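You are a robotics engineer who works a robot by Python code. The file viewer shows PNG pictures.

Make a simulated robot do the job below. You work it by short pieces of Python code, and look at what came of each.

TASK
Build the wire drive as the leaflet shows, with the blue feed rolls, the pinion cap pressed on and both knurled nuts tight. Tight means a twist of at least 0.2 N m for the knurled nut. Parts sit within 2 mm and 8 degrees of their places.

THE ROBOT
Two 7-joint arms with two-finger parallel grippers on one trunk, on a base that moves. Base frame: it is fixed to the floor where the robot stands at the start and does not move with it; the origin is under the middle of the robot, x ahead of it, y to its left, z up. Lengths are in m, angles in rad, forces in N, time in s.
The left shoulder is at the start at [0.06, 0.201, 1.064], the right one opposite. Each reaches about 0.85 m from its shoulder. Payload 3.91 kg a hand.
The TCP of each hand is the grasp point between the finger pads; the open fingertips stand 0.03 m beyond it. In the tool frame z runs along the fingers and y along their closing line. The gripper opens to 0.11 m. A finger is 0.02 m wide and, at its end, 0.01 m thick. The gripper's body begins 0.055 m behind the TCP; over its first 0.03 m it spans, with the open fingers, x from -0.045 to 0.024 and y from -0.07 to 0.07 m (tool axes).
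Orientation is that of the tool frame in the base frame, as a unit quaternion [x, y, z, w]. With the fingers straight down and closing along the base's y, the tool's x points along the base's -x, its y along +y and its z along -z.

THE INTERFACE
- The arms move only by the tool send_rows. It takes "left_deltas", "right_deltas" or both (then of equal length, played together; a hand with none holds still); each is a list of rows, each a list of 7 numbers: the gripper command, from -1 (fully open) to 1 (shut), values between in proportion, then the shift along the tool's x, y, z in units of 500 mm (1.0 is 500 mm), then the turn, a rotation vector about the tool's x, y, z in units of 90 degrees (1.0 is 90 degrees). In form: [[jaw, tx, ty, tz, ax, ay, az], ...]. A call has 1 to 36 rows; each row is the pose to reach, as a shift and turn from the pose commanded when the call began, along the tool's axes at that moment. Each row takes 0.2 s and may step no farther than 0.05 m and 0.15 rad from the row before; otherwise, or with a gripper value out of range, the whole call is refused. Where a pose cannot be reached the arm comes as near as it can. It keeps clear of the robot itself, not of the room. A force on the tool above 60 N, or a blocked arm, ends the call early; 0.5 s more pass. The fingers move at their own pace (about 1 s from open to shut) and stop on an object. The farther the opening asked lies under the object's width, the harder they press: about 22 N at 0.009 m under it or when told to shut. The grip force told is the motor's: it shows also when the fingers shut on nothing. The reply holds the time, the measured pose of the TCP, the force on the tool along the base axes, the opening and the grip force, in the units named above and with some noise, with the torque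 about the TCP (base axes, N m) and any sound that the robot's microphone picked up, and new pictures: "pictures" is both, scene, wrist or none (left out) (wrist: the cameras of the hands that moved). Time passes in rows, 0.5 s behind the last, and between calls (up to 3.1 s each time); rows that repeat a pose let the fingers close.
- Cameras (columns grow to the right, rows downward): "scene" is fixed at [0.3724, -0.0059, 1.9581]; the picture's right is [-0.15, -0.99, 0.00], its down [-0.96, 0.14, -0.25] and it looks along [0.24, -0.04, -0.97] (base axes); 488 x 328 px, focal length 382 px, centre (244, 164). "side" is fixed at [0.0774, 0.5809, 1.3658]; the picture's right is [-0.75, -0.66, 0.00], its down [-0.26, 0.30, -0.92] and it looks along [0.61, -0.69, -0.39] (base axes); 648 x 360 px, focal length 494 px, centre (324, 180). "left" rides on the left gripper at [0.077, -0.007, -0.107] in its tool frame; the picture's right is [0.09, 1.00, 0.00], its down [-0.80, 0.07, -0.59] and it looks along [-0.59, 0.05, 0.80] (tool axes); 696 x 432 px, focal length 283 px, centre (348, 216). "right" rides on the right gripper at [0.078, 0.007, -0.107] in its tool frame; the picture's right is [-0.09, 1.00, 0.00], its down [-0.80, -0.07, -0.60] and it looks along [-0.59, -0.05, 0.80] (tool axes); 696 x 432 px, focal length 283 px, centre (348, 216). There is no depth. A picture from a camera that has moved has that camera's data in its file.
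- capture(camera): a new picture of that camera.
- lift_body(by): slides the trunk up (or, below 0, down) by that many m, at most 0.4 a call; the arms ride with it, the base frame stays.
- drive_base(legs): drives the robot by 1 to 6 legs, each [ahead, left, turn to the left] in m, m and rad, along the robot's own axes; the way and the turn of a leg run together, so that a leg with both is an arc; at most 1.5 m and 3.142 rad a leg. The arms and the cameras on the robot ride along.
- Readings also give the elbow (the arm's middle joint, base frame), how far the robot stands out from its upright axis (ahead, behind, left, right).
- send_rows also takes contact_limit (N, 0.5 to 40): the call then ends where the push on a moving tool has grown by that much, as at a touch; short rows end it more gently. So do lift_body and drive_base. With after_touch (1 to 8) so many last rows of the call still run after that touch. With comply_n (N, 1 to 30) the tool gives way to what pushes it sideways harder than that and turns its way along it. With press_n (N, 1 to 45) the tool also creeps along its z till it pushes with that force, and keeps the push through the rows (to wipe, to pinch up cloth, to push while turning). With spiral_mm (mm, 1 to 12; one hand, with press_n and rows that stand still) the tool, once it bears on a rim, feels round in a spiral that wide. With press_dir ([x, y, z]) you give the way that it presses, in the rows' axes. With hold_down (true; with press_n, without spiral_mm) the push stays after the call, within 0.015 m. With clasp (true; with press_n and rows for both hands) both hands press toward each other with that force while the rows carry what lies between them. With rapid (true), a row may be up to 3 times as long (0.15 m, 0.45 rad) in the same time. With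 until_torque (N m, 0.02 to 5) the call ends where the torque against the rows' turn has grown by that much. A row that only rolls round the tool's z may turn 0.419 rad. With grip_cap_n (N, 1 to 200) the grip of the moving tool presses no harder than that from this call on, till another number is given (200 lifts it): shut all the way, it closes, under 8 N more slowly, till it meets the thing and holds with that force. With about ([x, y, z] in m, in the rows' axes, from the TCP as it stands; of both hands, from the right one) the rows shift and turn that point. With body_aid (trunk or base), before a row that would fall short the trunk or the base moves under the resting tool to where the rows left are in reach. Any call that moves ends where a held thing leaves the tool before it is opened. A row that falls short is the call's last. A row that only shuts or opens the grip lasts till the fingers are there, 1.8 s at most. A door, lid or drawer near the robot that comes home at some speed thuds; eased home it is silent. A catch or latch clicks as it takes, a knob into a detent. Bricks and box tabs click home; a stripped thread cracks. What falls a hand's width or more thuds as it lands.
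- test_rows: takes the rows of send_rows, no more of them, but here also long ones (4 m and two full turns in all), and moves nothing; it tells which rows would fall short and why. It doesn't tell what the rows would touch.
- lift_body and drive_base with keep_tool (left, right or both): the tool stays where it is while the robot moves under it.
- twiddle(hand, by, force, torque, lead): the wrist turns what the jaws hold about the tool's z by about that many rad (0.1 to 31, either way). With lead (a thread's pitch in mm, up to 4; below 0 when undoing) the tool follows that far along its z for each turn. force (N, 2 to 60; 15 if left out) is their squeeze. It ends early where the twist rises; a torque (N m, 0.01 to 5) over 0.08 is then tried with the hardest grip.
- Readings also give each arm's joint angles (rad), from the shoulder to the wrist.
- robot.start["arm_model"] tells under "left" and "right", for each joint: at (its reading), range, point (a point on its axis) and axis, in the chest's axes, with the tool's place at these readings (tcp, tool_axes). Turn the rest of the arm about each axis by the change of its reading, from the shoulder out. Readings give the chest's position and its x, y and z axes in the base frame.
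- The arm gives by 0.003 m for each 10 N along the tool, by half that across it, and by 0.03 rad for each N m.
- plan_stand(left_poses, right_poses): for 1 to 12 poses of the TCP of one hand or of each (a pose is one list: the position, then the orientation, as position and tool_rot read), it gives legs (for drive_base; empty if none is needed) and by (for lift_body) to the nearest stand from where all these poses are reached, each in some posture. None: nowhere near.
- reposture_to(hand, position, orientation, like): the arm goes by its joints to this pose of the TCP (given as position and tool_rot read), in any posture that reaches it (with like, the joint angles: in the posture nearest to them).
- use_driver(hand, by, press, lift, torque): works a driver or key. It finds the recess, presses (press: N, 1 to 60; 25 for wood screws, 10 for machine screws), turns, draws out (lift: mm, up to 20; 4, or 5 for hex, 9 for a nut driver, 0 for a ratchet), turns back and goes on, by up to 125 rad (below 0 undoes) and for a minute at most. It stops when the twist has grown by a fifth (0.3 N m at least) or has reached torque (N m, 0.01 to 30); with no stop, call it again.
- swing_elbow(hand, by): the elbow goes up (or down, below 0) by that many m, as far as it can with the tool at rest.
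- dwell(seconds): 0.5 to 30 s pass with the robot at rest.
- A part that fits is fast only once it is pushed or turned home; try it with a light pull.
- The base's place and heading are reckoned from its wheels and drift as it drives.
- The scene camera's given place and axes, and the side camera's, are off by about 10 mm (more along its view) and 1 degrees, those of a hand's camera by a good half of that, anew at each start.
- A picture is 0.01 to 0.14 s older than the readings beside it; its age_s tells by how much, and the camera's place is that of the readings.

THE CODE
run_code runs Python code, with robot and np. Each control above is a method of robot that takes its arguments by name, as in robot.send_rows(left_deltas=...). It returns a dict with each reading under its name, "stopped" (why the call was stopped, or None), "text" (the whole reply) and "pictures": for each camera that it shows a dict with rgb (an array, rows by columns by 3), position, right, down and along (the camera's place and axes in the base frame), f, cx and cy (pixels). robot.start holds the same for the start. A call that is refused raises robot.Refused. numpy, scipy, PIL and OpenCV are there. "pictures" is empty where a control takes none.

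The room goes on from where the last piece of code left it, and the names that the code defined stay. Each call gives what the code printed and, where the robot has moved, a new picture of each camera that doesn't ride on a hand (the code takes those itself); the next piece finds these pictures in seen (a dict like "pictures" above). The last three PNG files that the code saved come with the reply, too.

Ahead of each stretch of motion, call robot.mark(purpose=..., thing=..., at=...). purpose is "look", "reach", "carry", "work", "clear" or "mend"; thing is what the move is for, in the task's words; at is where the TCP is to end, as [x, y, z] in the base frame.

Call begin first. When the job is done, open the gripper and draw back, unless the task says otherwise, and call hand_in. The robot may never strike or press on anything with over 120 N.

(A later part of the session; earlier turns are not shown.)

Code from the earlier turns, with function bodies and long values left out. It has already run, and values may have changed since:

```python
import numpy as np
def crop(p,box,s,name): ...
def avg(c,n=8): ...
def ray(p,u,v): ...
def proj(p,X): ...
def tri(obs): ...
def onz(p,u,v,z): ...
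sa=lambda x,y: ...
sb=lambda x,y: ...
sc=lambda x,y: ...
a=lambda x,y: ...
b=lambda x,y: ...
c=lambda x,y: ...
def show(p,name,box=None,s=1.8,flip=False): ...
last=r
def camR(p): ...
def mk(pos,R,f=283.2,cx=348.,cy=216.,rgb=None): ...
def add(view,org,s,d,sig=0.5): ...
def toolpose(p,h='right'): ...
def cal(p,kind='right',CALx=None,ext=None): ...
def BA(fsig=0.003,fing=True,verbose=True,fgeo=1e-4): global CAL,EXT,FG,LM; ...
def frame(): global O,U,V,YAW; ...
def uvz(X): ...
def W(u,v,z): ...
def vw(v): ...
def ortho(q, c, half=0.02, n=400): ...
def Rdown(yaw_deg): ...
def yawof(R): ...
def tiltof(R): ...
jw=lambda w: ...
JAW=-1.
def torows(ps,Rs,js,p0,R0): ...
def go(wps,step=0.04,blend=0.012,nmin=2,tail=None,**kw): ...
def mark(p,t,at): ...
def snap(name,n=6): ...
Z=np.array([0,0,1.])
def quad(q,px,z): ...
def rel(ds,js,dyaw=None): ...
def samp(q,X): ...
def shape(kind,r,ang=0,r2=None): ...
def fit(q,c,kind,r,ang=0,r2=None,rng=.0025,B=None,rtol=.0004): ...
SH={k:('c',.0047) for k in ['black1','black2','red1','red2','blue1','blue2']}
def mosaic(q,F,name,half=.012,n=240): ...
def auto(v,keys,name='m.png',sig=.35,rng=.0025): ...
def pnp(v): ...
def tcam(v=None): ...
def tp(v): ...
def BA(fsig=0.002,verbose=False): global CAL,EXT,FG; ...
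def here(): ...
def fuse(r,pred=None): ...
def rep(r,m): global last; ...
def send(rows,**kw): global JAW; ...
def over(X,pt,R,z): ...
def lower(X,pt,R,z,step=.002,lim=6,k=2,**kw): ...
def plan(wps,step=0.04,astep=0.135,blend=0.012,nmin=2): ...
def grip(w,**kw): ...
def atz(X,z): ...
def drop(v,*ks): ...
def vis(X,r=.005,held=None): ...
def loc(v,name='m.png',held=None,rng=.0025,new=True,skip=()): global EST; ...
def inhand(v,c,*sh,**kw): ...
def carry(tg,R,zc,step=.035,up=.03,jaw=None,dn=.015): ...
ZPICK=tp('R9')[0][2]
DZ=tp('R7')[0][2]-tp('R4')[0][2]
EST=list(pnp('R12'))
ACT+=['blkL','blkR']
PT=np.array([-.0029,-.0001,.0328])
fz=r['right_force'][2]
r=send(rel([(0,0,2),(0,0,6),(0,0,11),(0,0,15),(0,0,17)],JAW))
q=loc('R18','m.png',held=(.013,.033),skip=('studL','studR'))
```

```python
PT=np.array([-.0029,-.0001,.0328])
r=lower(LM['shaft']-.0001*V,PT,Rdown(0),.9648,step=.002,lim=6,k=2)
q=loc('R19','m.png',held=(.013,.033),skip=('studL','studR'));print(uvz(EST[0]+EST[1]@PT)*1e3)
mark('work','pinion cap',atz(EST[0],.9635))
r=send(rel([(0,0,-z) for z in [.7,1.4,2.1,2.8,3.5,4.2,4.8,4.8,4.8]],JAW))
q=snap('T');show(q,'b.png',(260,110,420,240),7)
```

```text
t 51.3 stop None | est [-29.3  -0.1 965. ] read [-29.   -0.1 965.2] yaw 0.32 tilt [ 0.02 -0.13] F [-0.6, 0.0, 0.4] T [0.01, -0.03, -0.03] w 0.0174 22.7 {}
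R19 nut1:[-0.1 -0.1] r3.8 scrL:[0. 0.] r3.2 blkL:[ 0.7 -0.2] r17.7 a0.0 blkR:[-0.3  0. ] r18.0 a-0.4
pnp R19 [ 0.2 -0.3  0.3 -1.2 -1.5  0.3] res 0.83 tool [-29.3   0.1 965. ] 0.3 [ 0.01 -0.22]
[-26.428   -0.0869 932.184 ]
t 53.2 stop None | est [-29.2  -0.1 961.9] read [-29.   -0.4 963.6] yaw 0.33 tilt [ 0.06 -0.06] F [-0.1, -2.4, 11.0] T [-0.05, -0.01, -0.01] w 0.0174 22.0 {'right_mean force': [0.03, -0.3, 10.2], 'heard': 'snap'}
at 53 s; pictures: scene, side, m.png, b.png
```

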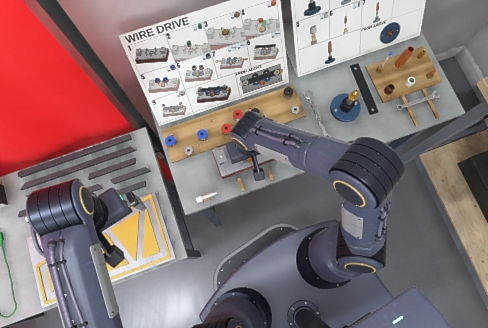

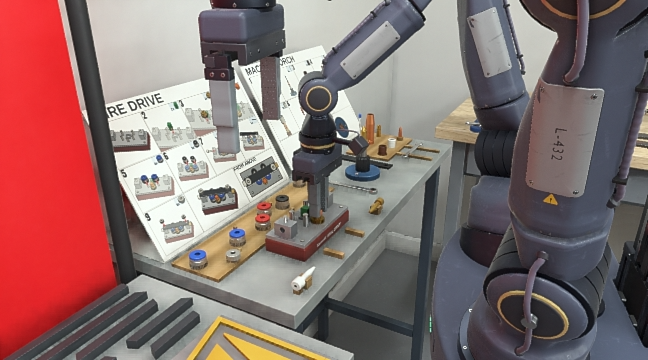

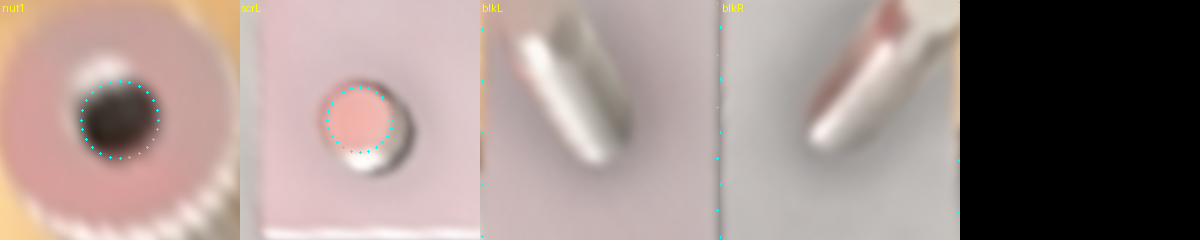

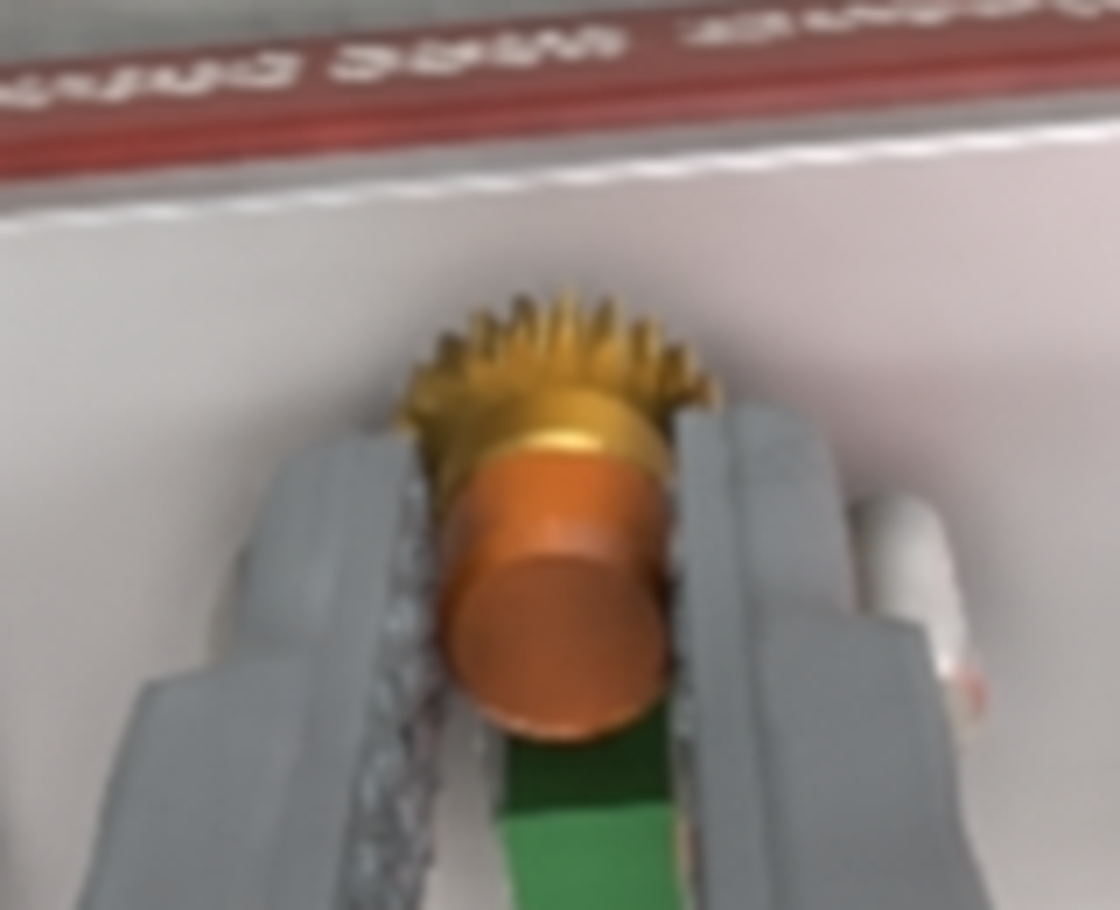

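```python
r=send(rel([(0,0,z) for z in [.6,1.3,2.0,2.7,3.3,3.8,4.1,4.1,4.1,4.1]],JAW))
q=snap('T');show(q,'b.png',(260,110,420,240),7)
```

```text
t 55.3 stop None | est [-29.1  -0.3 964.8] read [-28.9  -0.4 963.7] yaw 0.31 tilt [ 0.06 -0.13] F [1.7, 0.6, -1.9] T [0.02, -0.06, -0.01] w 0.0174 21.7 {'right_mean force': [1.7, 0.39, -1.56]}
at 55 s; pictures: scene, side, b.png
```

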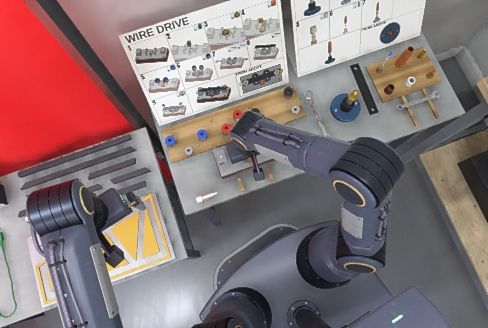

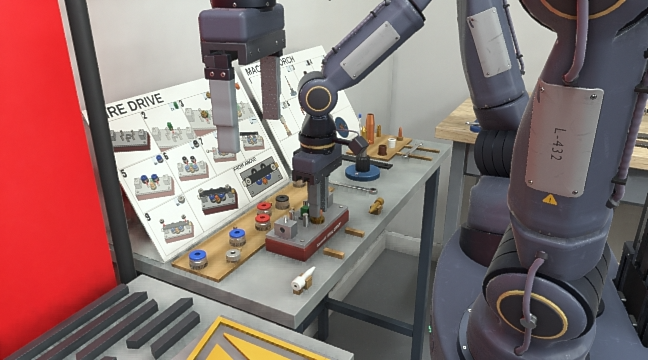

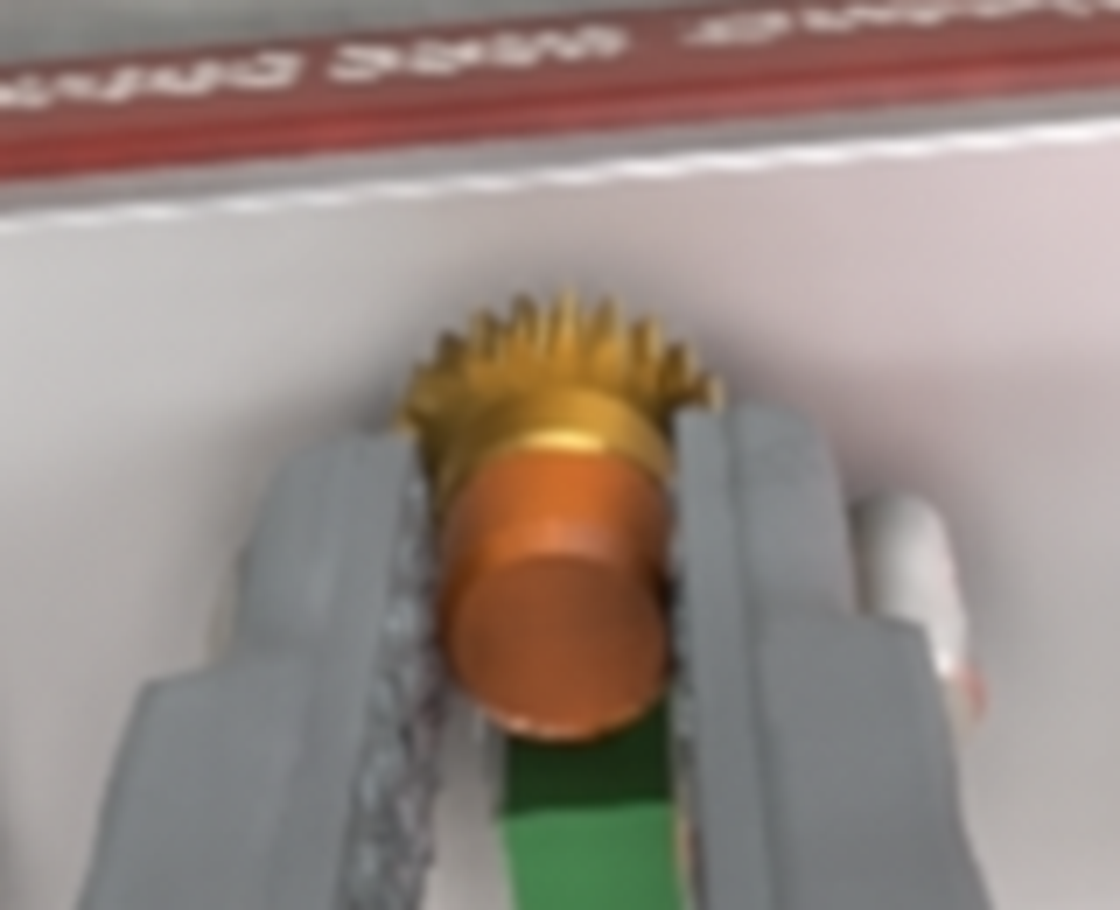

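```python
mark('clear','pinion cap',atz(EST[0],1.0));grip(.023)
q=vw('R12')
for k in ['blue1','blue2','red1']: f=fit(q,LM[k],'c',.0138,rtol=.001);print(k,f['r'],f['d'],uvz(LM[k]))
for k in ['black1','black2']: f=fit(vw('R4'),LM[k],'c',.0138,rtol=.001);print(k,f['r'],f['d'],uvz(LM[k]))
show(q,'a.png',(0,95,300,240),4.2)
def clearance(c,yaw,off,obs,w=.0275,op=.0025):
    a=np.radians(yaw);ex=-np.array([np.cos(a),np.sin(a)]);ey=np.array([-np.sin(a),np.cos(a)])
    xs,ys=np.meshgrid(np.linspace(-.01,.01,21),np.linspace(w/2,w/2+op+.0105,14));pts=np.r_[np.c_[xs.ravel(),ys.ravel()],np.c_[xs.ravel(),-ys.ravel()]]
    X=np.array(c)+(pts[:,:1]-off)*ex+pts[:,1:]*ey;out=[]
    for o in obs:
        out.append((np.linalg.norm(X-o[:2],axis=1)-o[2]).min() if len(o)==3 else np.linalg.norm(np.maximum(abs(X-o[:2])-o[2:],0),axis=1).min())
    return np.array(out)
base=[(-.0267,0,.0093),(0,0,.0083,.0073),(0,.072,.0177,.012)]
for nm,c_,ob in [('blue',(-.0153,.026),base+[(.0153,.026,.0046)]),('black',(.0153,.026),base+[(-.0153,.026,.0147),(.0153,-.026,.0147)])]:
    for off in [-.004,-.003,-.002,0,.002,.003,.004]:
        b_=max((clearance(c_,y,off,ob).min(),y) for y in range(-90,91));print(nm,off,b_[1],(clearance(c_,b_[1],off,ob)*1e3).round(1))
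# post
for z in (.95,1.1,1.3):
    for uv in [(244,540),(262,540)]:pass
o,d=ray(vw('D0'),126,270);print([uvz(o+d*t) for t in (.9,.95,1.0,1.05)])
o,d=ray(vw('R12'),925/1.8,495/1.8);print([uvz(o+d*t) for t in (.2,.25,.3,.35)])
```

```text
t 56.3 stop None | est [-29.5  -0.3 964.5] read [-29.9  -0.3 964.2] yaw 0.32 tilt [ 0.02 -0.2 ] F [-0.5, -0.1, -0.3] T [0.0, -0.01, 0.02] w 0.0234 0.0 {'right_mean force': [0.73, 0.21, -0.89]}
blue1 0.014679980057148228 [-0.6532 -0.4777] [0.1041 0.1956 0.9107]
blue2 0.014773376246384412 [-0.4393  0.4711] [0.0905 0.1014 0.9107]
red1 0.014667272486745202 [-0.3642  1.1138] [0.0831 0.0287 0.9107]
black1 0.014691238007816132 [-0.4684 -0.7599] [ 0.0994 -0.068   0.9103]
black2 0.014855389224369865 [-1.5754  0.6893] [ 0.1278 -0.1856  0.9104]
blue -0.004 -64 [ 3.1 18.2  9.7  2.9]
blue -0.003 -64 [ 2.1 17.5 10.6  1.9]
blue -0.002 -64 [ 1.1 16.8 11.5  0.9]
blue 0 61 [12.1  0.  18.6  0.2]
blue 0.002 57 [12.7  0.  15.2  0.1]
blue 0.003 54 [12.8  0.  13.1  0.4]
blue 0.004 52 [13.2  0.  11.3  0.3]
black -0.004 21 [25.5  0.   6.9  0.1  7.6]
black -0.003 23 [27.1  0.8  6.6  0.6  7.6]
black -0.002 23 [28.   1.8  6.3  1.6  8. ]
black 0 23 [30.   3.8  5.5  3.6  8.8]
black 0.002 20 [31.2  5.   4.8  6.3  9.5]
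black 0.003 17 [31.5  5.2  5.1  8.1  9.7]
black 0.004 15 [32.   5.6  5.5  9.6  9.9]
[array([0.1775, 0.2882, 0.9089]), array([0.2122, 0.2631, 0.8832]), array([0.2469, 0.2379, 0.8574]), array([0.2816, 0.2127, 0.8317])]
[array([0.1732, 0.2438, 0.9213]), array([0.2076, 0.2658, 0.8925]), array([0.242 , 0.2879, 0.8637]), array([0.2764, 0.31  , 0.8349])]
at 56 s; pictures: scene, side, a.png
```

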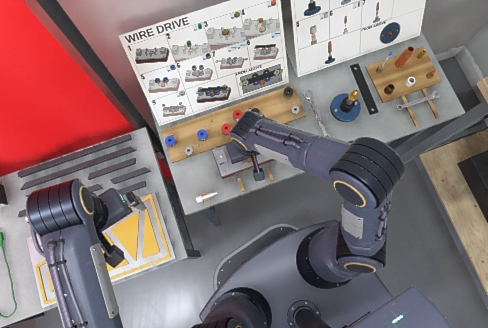

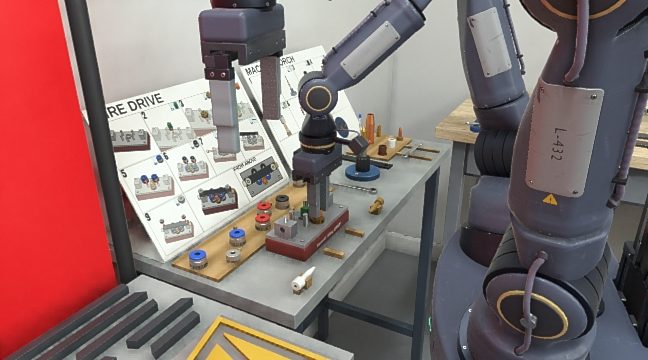

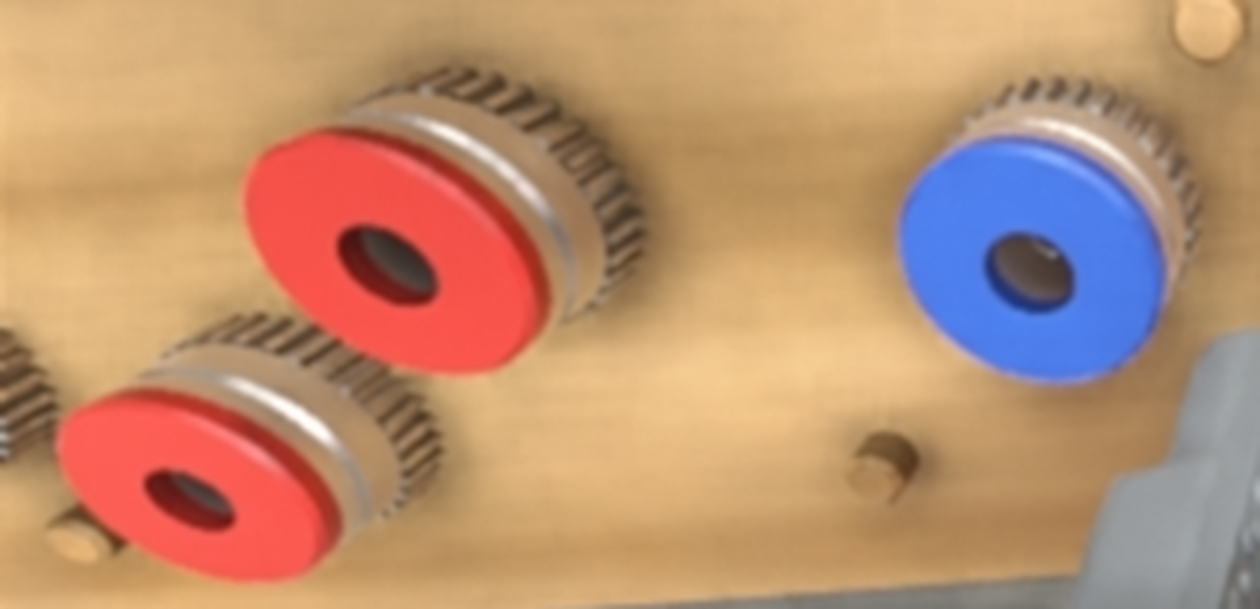

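```python
NV=[20]
def nv(): NV[0]+=1;return 'R%d'%NV[0]
def hover(k,thing,yaw,off,zc=1.005,w=.044,depth=.012,up=.028):
    Rp=Rdown(yaw);tg=over(LM[k],[off,0,0],Rp,LM[k][2]+.03-depth);mark('reach',thing,tg)
    carry(tg+(depth+.012)*Z,Rp,zc,up=up,jaw=jw(w));v=nv();return loc(v,'a.png')
def take(k,yaw,off,depth=.012,h=.0235,shut=.008):
    global PT,ZPICK,FH
    r=lower(LM[k],[off,0,0],Rdown(yaw),LM[k][2]+.03-depth,step=.0045,lim=5)
    assert abs(r['right_force'][2])<2.5 and not r['stopped']
    ACT.remove(k);grip(shut);v=nv();q=loc(v,'m.png',held=(.02,.045));ZPICK=EST[0][2];zt=ZPICK-LM[k][2]
    FH=inhand(v,[off,0,zt],*SH[k]);PT=np.array([*FH['c'][:2],zt+h]);show(q,'b.png',(250,110,430,250),6);return q
q=hover('blue2','blue feed roll',-64,-.004);show(q,'b.png')
```

```text
t 59.8 stop None | est [ 88.7 104.8 952.8] read [ 88.6 104.6 952.9] yaw -64.23 tilt [-0.35  0.12] F [-0.3, 0.2, -0.3] T [0.01, -0.02, 0.05] w 0.044 0.0 {}
R21 blue2:[-0.6 -0. ] r4.9 nut1:[-0.3  0.5] r4.4 pFL:[0.7 0.6] r3.5 pBL:[-2.  -0.4] r4.1 shaft:[ 0.1 -0.2] r2.6 a-8.7 studL:[-1.5  0.4] r3.0 scrL:[1.7 3.3] r2.9 blkL:[-1.   0.8] r17.8 a-0.4
pnp R21 [ 2.  -0.2  0.2 -0.2  7.4 -0. ] res 3.83 tool [ 89.4 104.2 952.2] -64.31 [-0.78  0.19]
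dropped scrL 3.8
pnp R21 [ 1.4 -0.2  0.1 -0.3  2.6  0.7] res 3.3 tool [ 89.4 104.3 952.2] -64.27 [-0.51  0.13]
dropped pFL 3.3
pnp R21 [ 1.2 -0.4  0.   0.5  2.1  2.8] res 2.97 tool [ 89.4 104.3 952.1] -64.15 [-0.47  0.17]
dropped shaft 3.0
pnp R21 [ 0.8 -0.4 -0.   0.7  0.9  6.7] res 0.91 tool [ 89.4 104.4 952.1] -63.92 [-0.4   0.17]
at 60 s; pictures: scene, side, a.png, b.png
```

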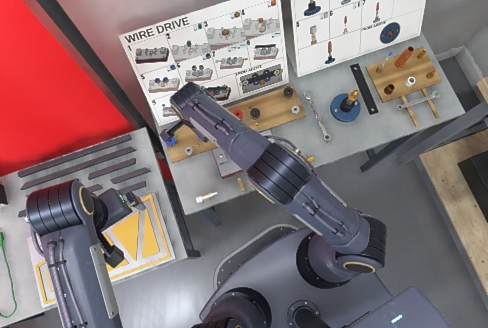

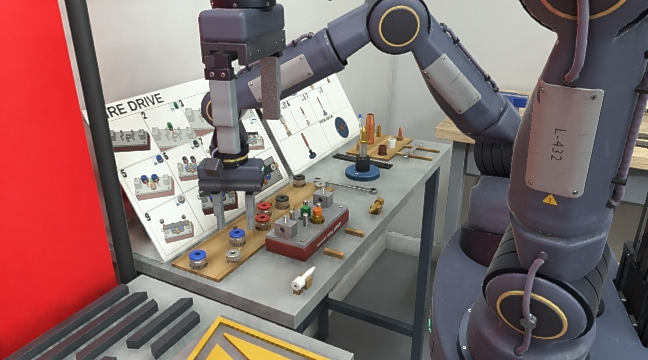

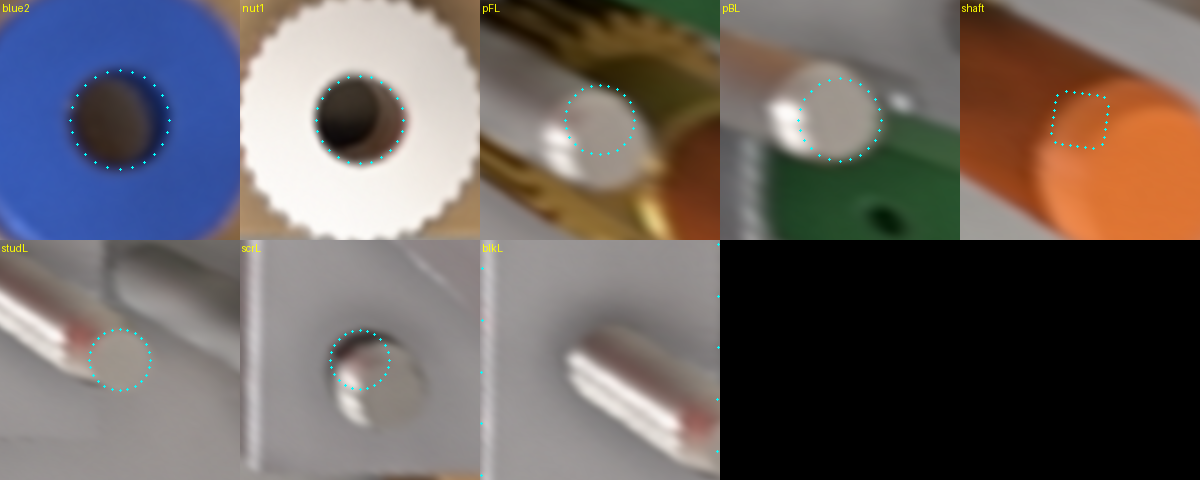

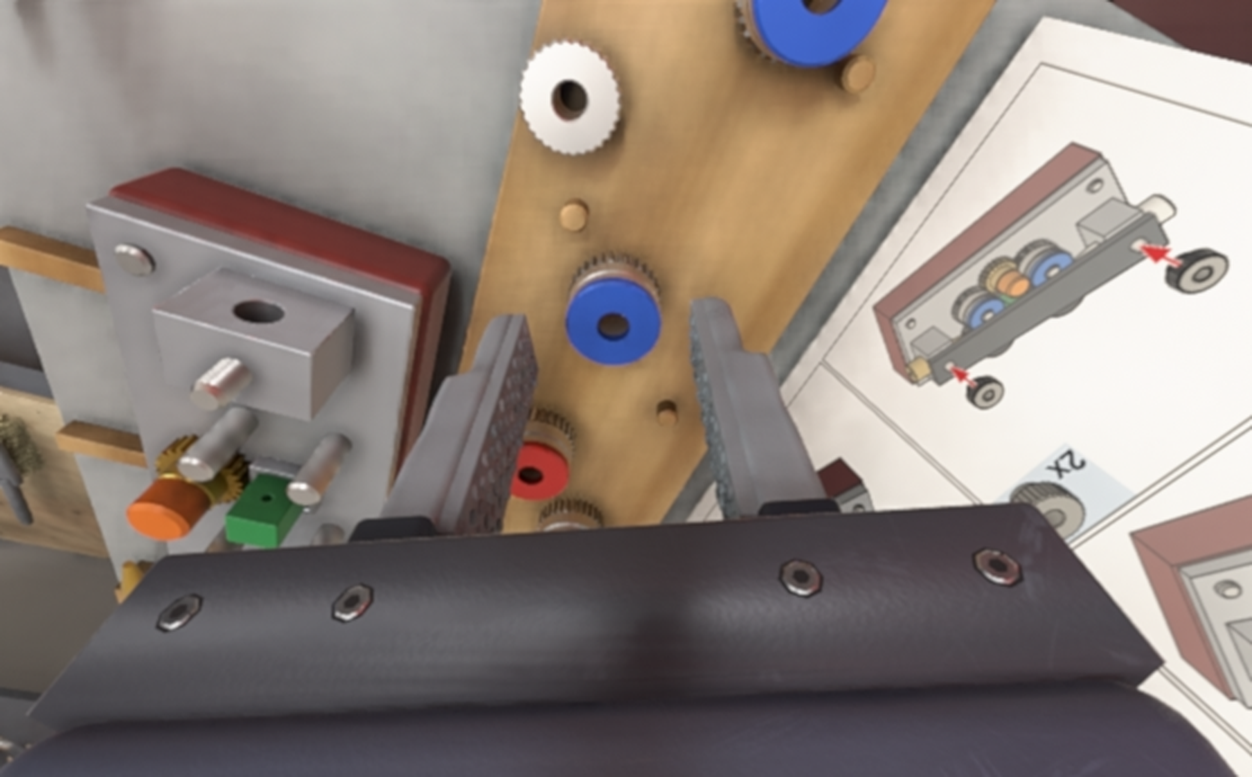

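```python
ACT.remove('shaft');ACT.remove('scrL')
f=fit(q,W(0,.084,.931),'c',.0053,B=np.array([U,Z]));print('holeL',uvz(f['c']),f['r']);add('R21',(0,0),1,dict(holeL=proj(q,f['c'])),.35)
take('blue2',-64,-.004)
def PIN(su,sv): return W(su*.0153,sv*.026,LM['pFL'][2])
def bring(X,thing,yaw,zc=1.018,gap=.007,up=.035,held=(.02,.045),**kw):
    Rp=Rdown(yaw);mark('carry',thing,over(X,PT,Rp,ZPICK+DZ))
    carry(over(X,PT,Rp,X[2]+PT[2]+gap),Rp,zc,up=up);v=nv();q=loc(v,'a.png',held=held,**kw);show(q,'c.png')
    f=inhand(v,FH['c'],'c',FH['r']);print('part',uvz(EST[0]+EST[1]@PT)*1e3,'target',uvz(X)*1e3);return q
q=bring(PIN(-1,1),'blue feed roll',-64)
```

```text
holeL [0.0001 0.084  0.9313] 0.005172380646305014
t 61.3 stop None | est [ 88.5 105.3 928.9] read [ 88.3 105.7 929.1] yaw -64.39 tilt [0.01 0.01] F [-0.4, -0.1, 0.5] T [0.0, 0.01, -0.01] w 0.044 0.1 {}
t 62.3 stop None | est [ 88.2 105.7 929.2] read [ 87.8 106.  929.4] yaw -64.31 tilt [ 0.04 -0.14] F [0.0, 0.3, 0.0] T [0.04, -0.04, 0.0] w 0.0284 22.1 {'right_mean force': [0.17, -0.15, 0.31]}
R22 nut1:[-0.2  0.4] r4.4 studL:[-0.5  0.3] r3.1 blkL:[-0.1  0.6] r17.9 a-0.3
pnp R22 [ 1.4 -0.6  0.1 -0.4 -0.1  0.9] res 0.54 tool [ 88.5 105.3 929.2] -64.43 [-0.04 -0.06]
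in hand [-4.5  -0.17 18.47] r 4.95 ang -0.1 s 6.0
t 64.6 stop None | est [-17.4  29.7 988.9] read [-17.7  29.2 988.4] yaw -63.8 tilt [ 0.07 -0.04] F [-0.3, 0.8, -0.6] T [-0.02, 0.01, -0.01] w 0.0284 22.2 {}
R23 red1:[-1.1  1.3] r4.7 red2:[-1.3  1.4] r4.6 pBR:[-0.5  1.7] r4.1 studL:[-1.   1.2] r3.0 blkL:[-0.7  1.1] r17.6 a-0.3
pnp R23 [ 1.7 -0.1  1.8 -0.2 -1.4 -0.1] res 0.52 tool [-16.8  28.6 989.3] -63.92 [ 0.12 -0.03]
in hand [-4.36 -0.12 18.47] r 5.03 ang -0.1 s 4.9
part [-14.8865  24.4358 947.3363] target [-15.3     26.     940.4254]
at 65 s; pictures: scene, side, b.png, a.png, c.png
```

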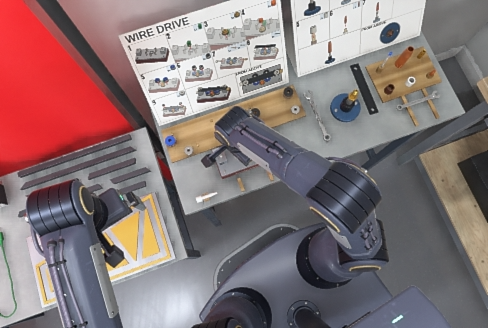

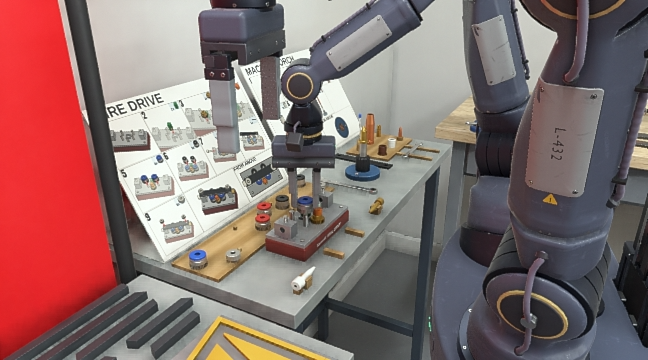

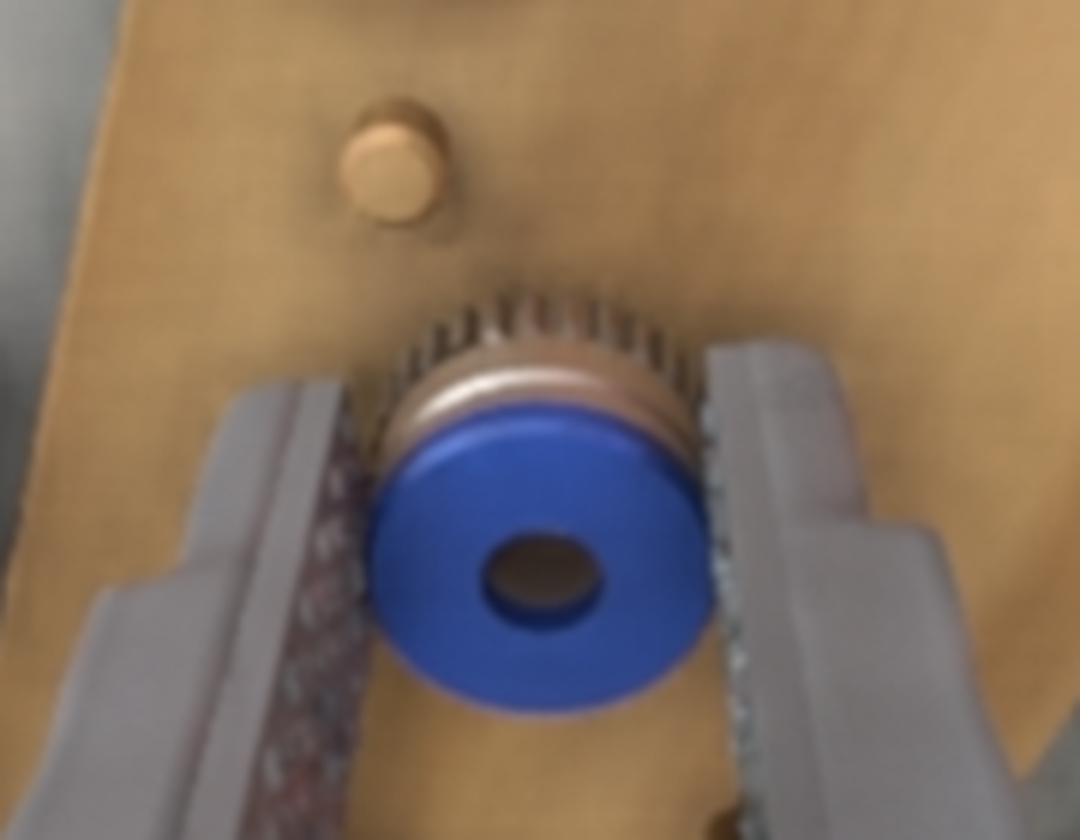

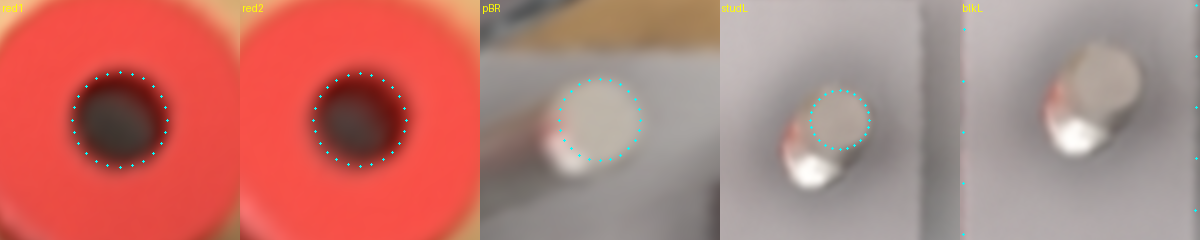

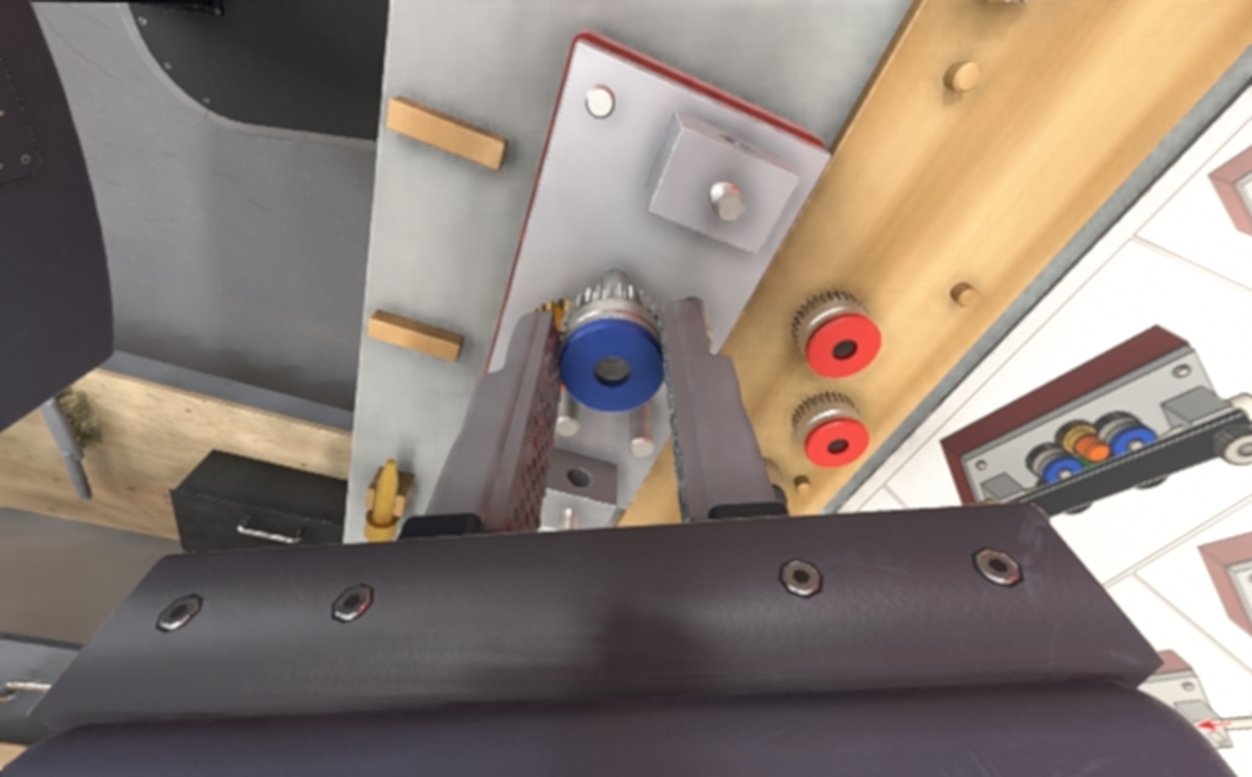

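```python
def seat(X,yaw,extra=.0012):
    r=lower(X,PT,Rdown(yaw),ZPICK+DZ-extra,step=.0025,lim=6,k=2);v=nv();q=loc(v,'m.png',held=(.02,.045));show(q,'b.png',(250,110,430,250),6)
    print('seat z expected',round((ZPICK+DZ)*1e3,1),'part',uvz(EST[0]+EST[1]@PT)*1e3);return r
r=seat(PIN(-1,1),-64)
```

```text
t 68.2 stop stopped in row 14 (right hand): the force on the tool changed by as much as was asked; the commanded pose now lies on the row's line, as far along as the tool got | est [-17.3  29.9 957.5] read [-17.3  29.9 957.5] yaw -63.73 tilt [ 0.05 -0.07] F [-0.3, -0.3, -0.3] T [0.01, 0.01, -0.03] w 0.0284 21.9 {'stopped in row 14 (right hand)': "the force on the tool changed by as much as was asked; the commanded pose now lies on the row's line, as far along as the tool got"}
R24 red1:[ 0.1 -0.4] r4.8 studL:[-0.6 -0.4] r3.0 blkL:[-0.3 -0.5] r17.7 a0.1
pnp R24 [ 0.8  0.4  0.2 -0.   0.1 -0.7] res 0.44 tool [-16.7  30.1 956.8] -63.81 [ 0.01 -0.08]
seat z expected 956.7 part [-14.833   25.9177 914.7973]
at 68 s; pictures: scene, side, m.png, b.png
```

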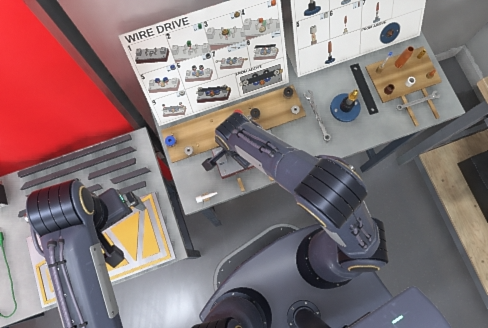

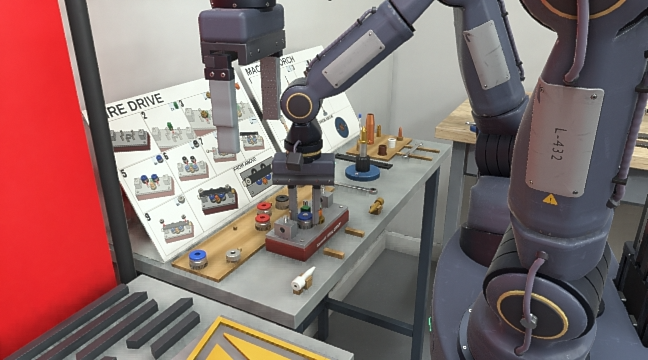

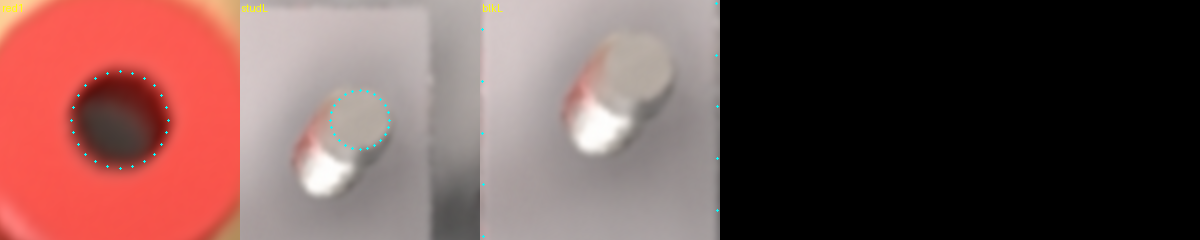

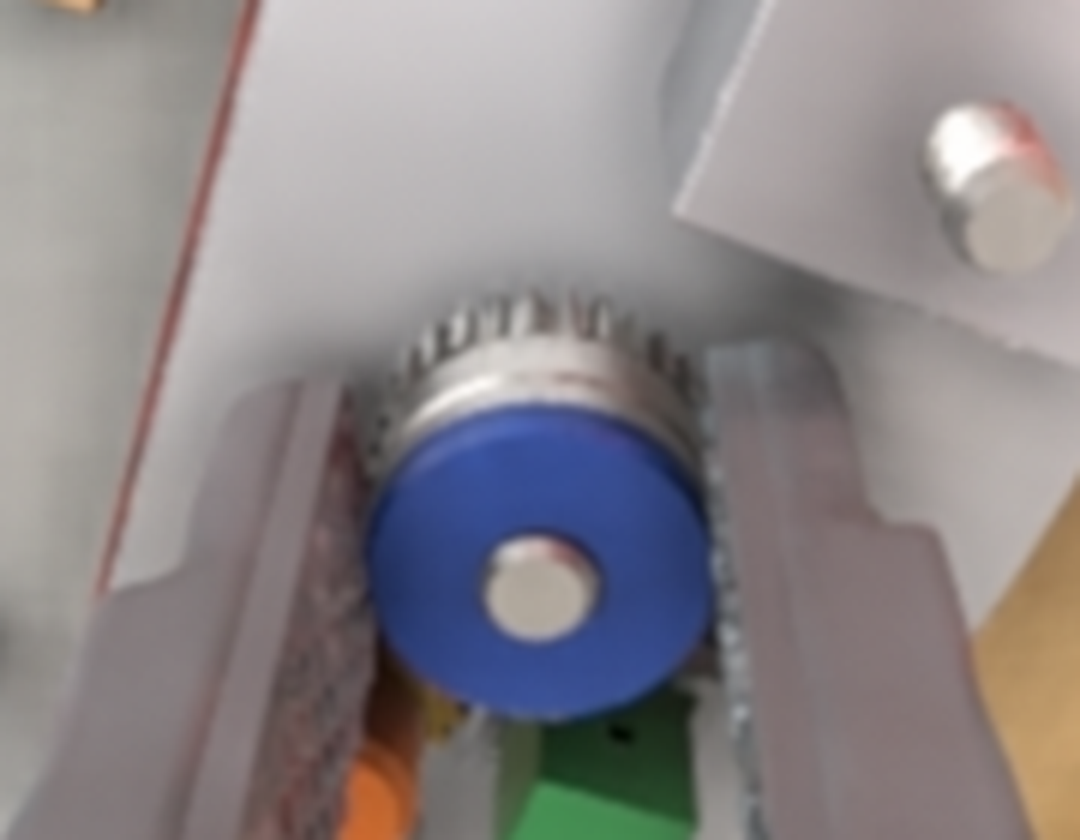

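```python
def rep(r,m):
    global last;last=r
    print('t',r['clock'],'stop',(r['stopped'] or '')[:90],'| est',(uvz(EST[0])*1000).round(1),'read',(uvz(m)*1000).round(1),'yaw',round(yawof(EST[1]),2),'tilt',tiltof(EST[1]),'F',r['right_force'],'T',r['right_torque'],'w',r['right_width'],r['right_finger_force'],{k:v for k,v in r.items() if k not in robot.start and k!='text' and 'allow' not in k and 'left' not in k and 'stopped' not in k})
mark('clear','blue feed roll',atz(EST[0],1.0));grip(.0335)
q=hover('blue1','blue feed roll',0,-.004,up=.032);show(q,'c.png')
```

```text
t 69.0 stop  | est [-16.8  30.6 957.2] read [-16.9  31.2 957.6] yaw -63.82 tilt [-0.05 -0.11] F [0.3, -0.1, 0.9] T [0.0, 0.02, -0.01] w 0.0334 0.1 {'right_mean force': [-0.36, -0.82, -0.61]}
t 72.8 stop  | est [ 99.6 195.7 953.1] read [ 99.2 195.7 953.6] yaw 0.01 tilt [-0.16  0.14] F [0.5, 0.3, 0.2] T [-0.03, -0.01, 0.02] w 0.0446 0.0 {}
R25 red1:[-0.2  0.4] r4.9 blue1:[-0.1 -0. ] r4.9 nut1:[-0.1  0.2] r4.3
pnp R25 [ 0.7  0.5  0.1  0.3 -0.6  0.6] res 0.17 tool [ 99.6 195.6 953.5] 0.03 [-0.19  0.16]
at 73 s; pictures: scene, side, a.png, c.png
```

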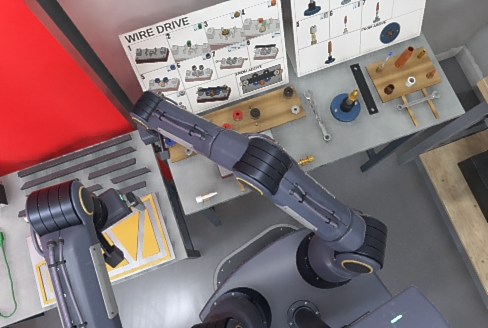

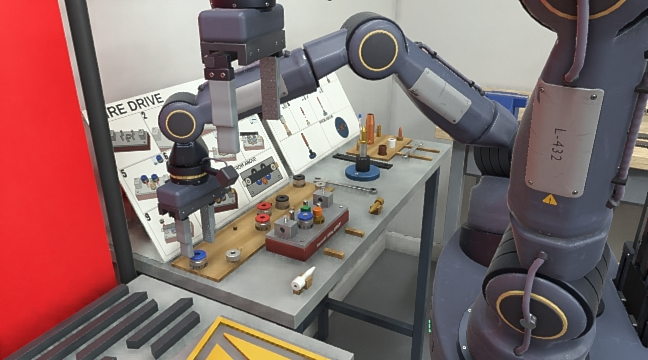

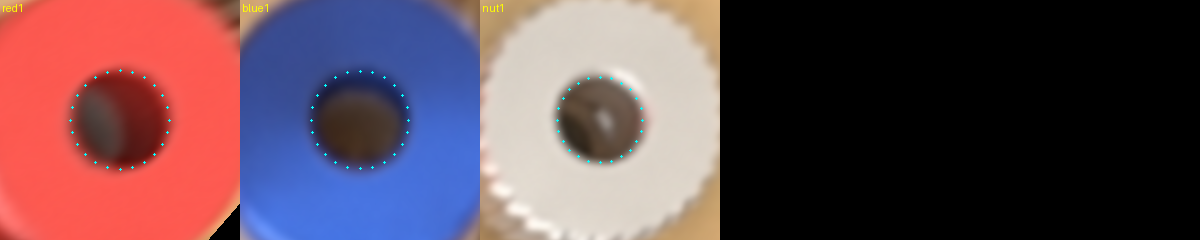

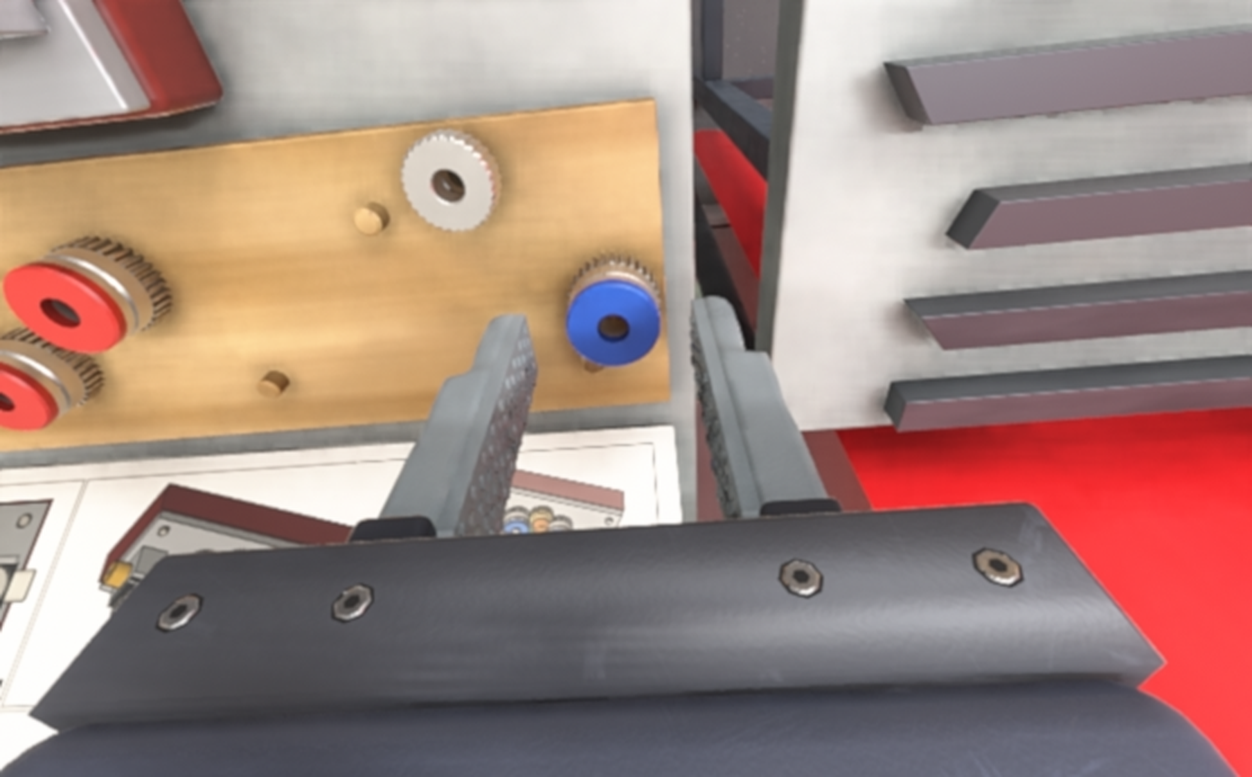

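```python
take('blue1',0,-.004)
q=bring(PIN(-1,-1),'blue feed roll',64)
```

```text
t 74.5 stop  | est [ 99.8 195.6 928.7] read [ 99.5 195.5 928.8] yaw 0.06 tilt [ 0.36 -0.1 ] F [0.0, 0.3, -0.4] T [-0.01, -0.02, 0.01] w 0.0446 0.1 {}
t 75.5 stop  | est [ 99.9 195.6 928.9] read [100.  195.7 929.1] yaw 0.0 tilt [ 0.35 -0.14] F [-0.1, 0.2, 0.5] T [-0.04, -0.01, 0.0] w 0.0291 22.3 {'right_mean force': [0.08, 0.03, 0.1]}
R26 nut1:[0.  0.5] r4.2
pnp R26 [-0.5  0.  -0.2  0.1  0.4 -0.1] res 0.05 tool [ 99.7 195.4 929.8] -0.01 [ 0.35 -0.12]
in hand [-4.64 -0.27 19.04] r 4.98 ang -0.1 s 6.2
t 78.8 stop  | est [-17.1 -30.4 989.5] read [-16.7 -30.7 989. ] yaw 63.85 tilt [0.03 0.13] F [-0.7, -0.3, -1.1] T [0.05, 0.01, 0.01] w 0.0291 22.4 {}
R27 black1:[ 0.2 -0.8] r4.9 red2:[-0.1 -0.9] r4.6 pBL:[-1.3 -2. ] r4.1 studR:[ 0.3 -0.7] r3.1 blkR:[ 0.8 -0.6] r17.7 a0.2
pnp R27 [-0.4  0.5  0.8  3.2  0.4 -1.7] res 1.42 tool [-17.5 -29.8 989.9] 63.72 [0.02 0.29]
in hand [-4.42 -0.24 19.04] r 4.98 ang -0.1 s 5.5
part [-15.2172 -25.4863 947.3453] target [-15.3    -26.     940.4254]
at 79 s; pictures: scene, side, b.png, a.png, c.png
```

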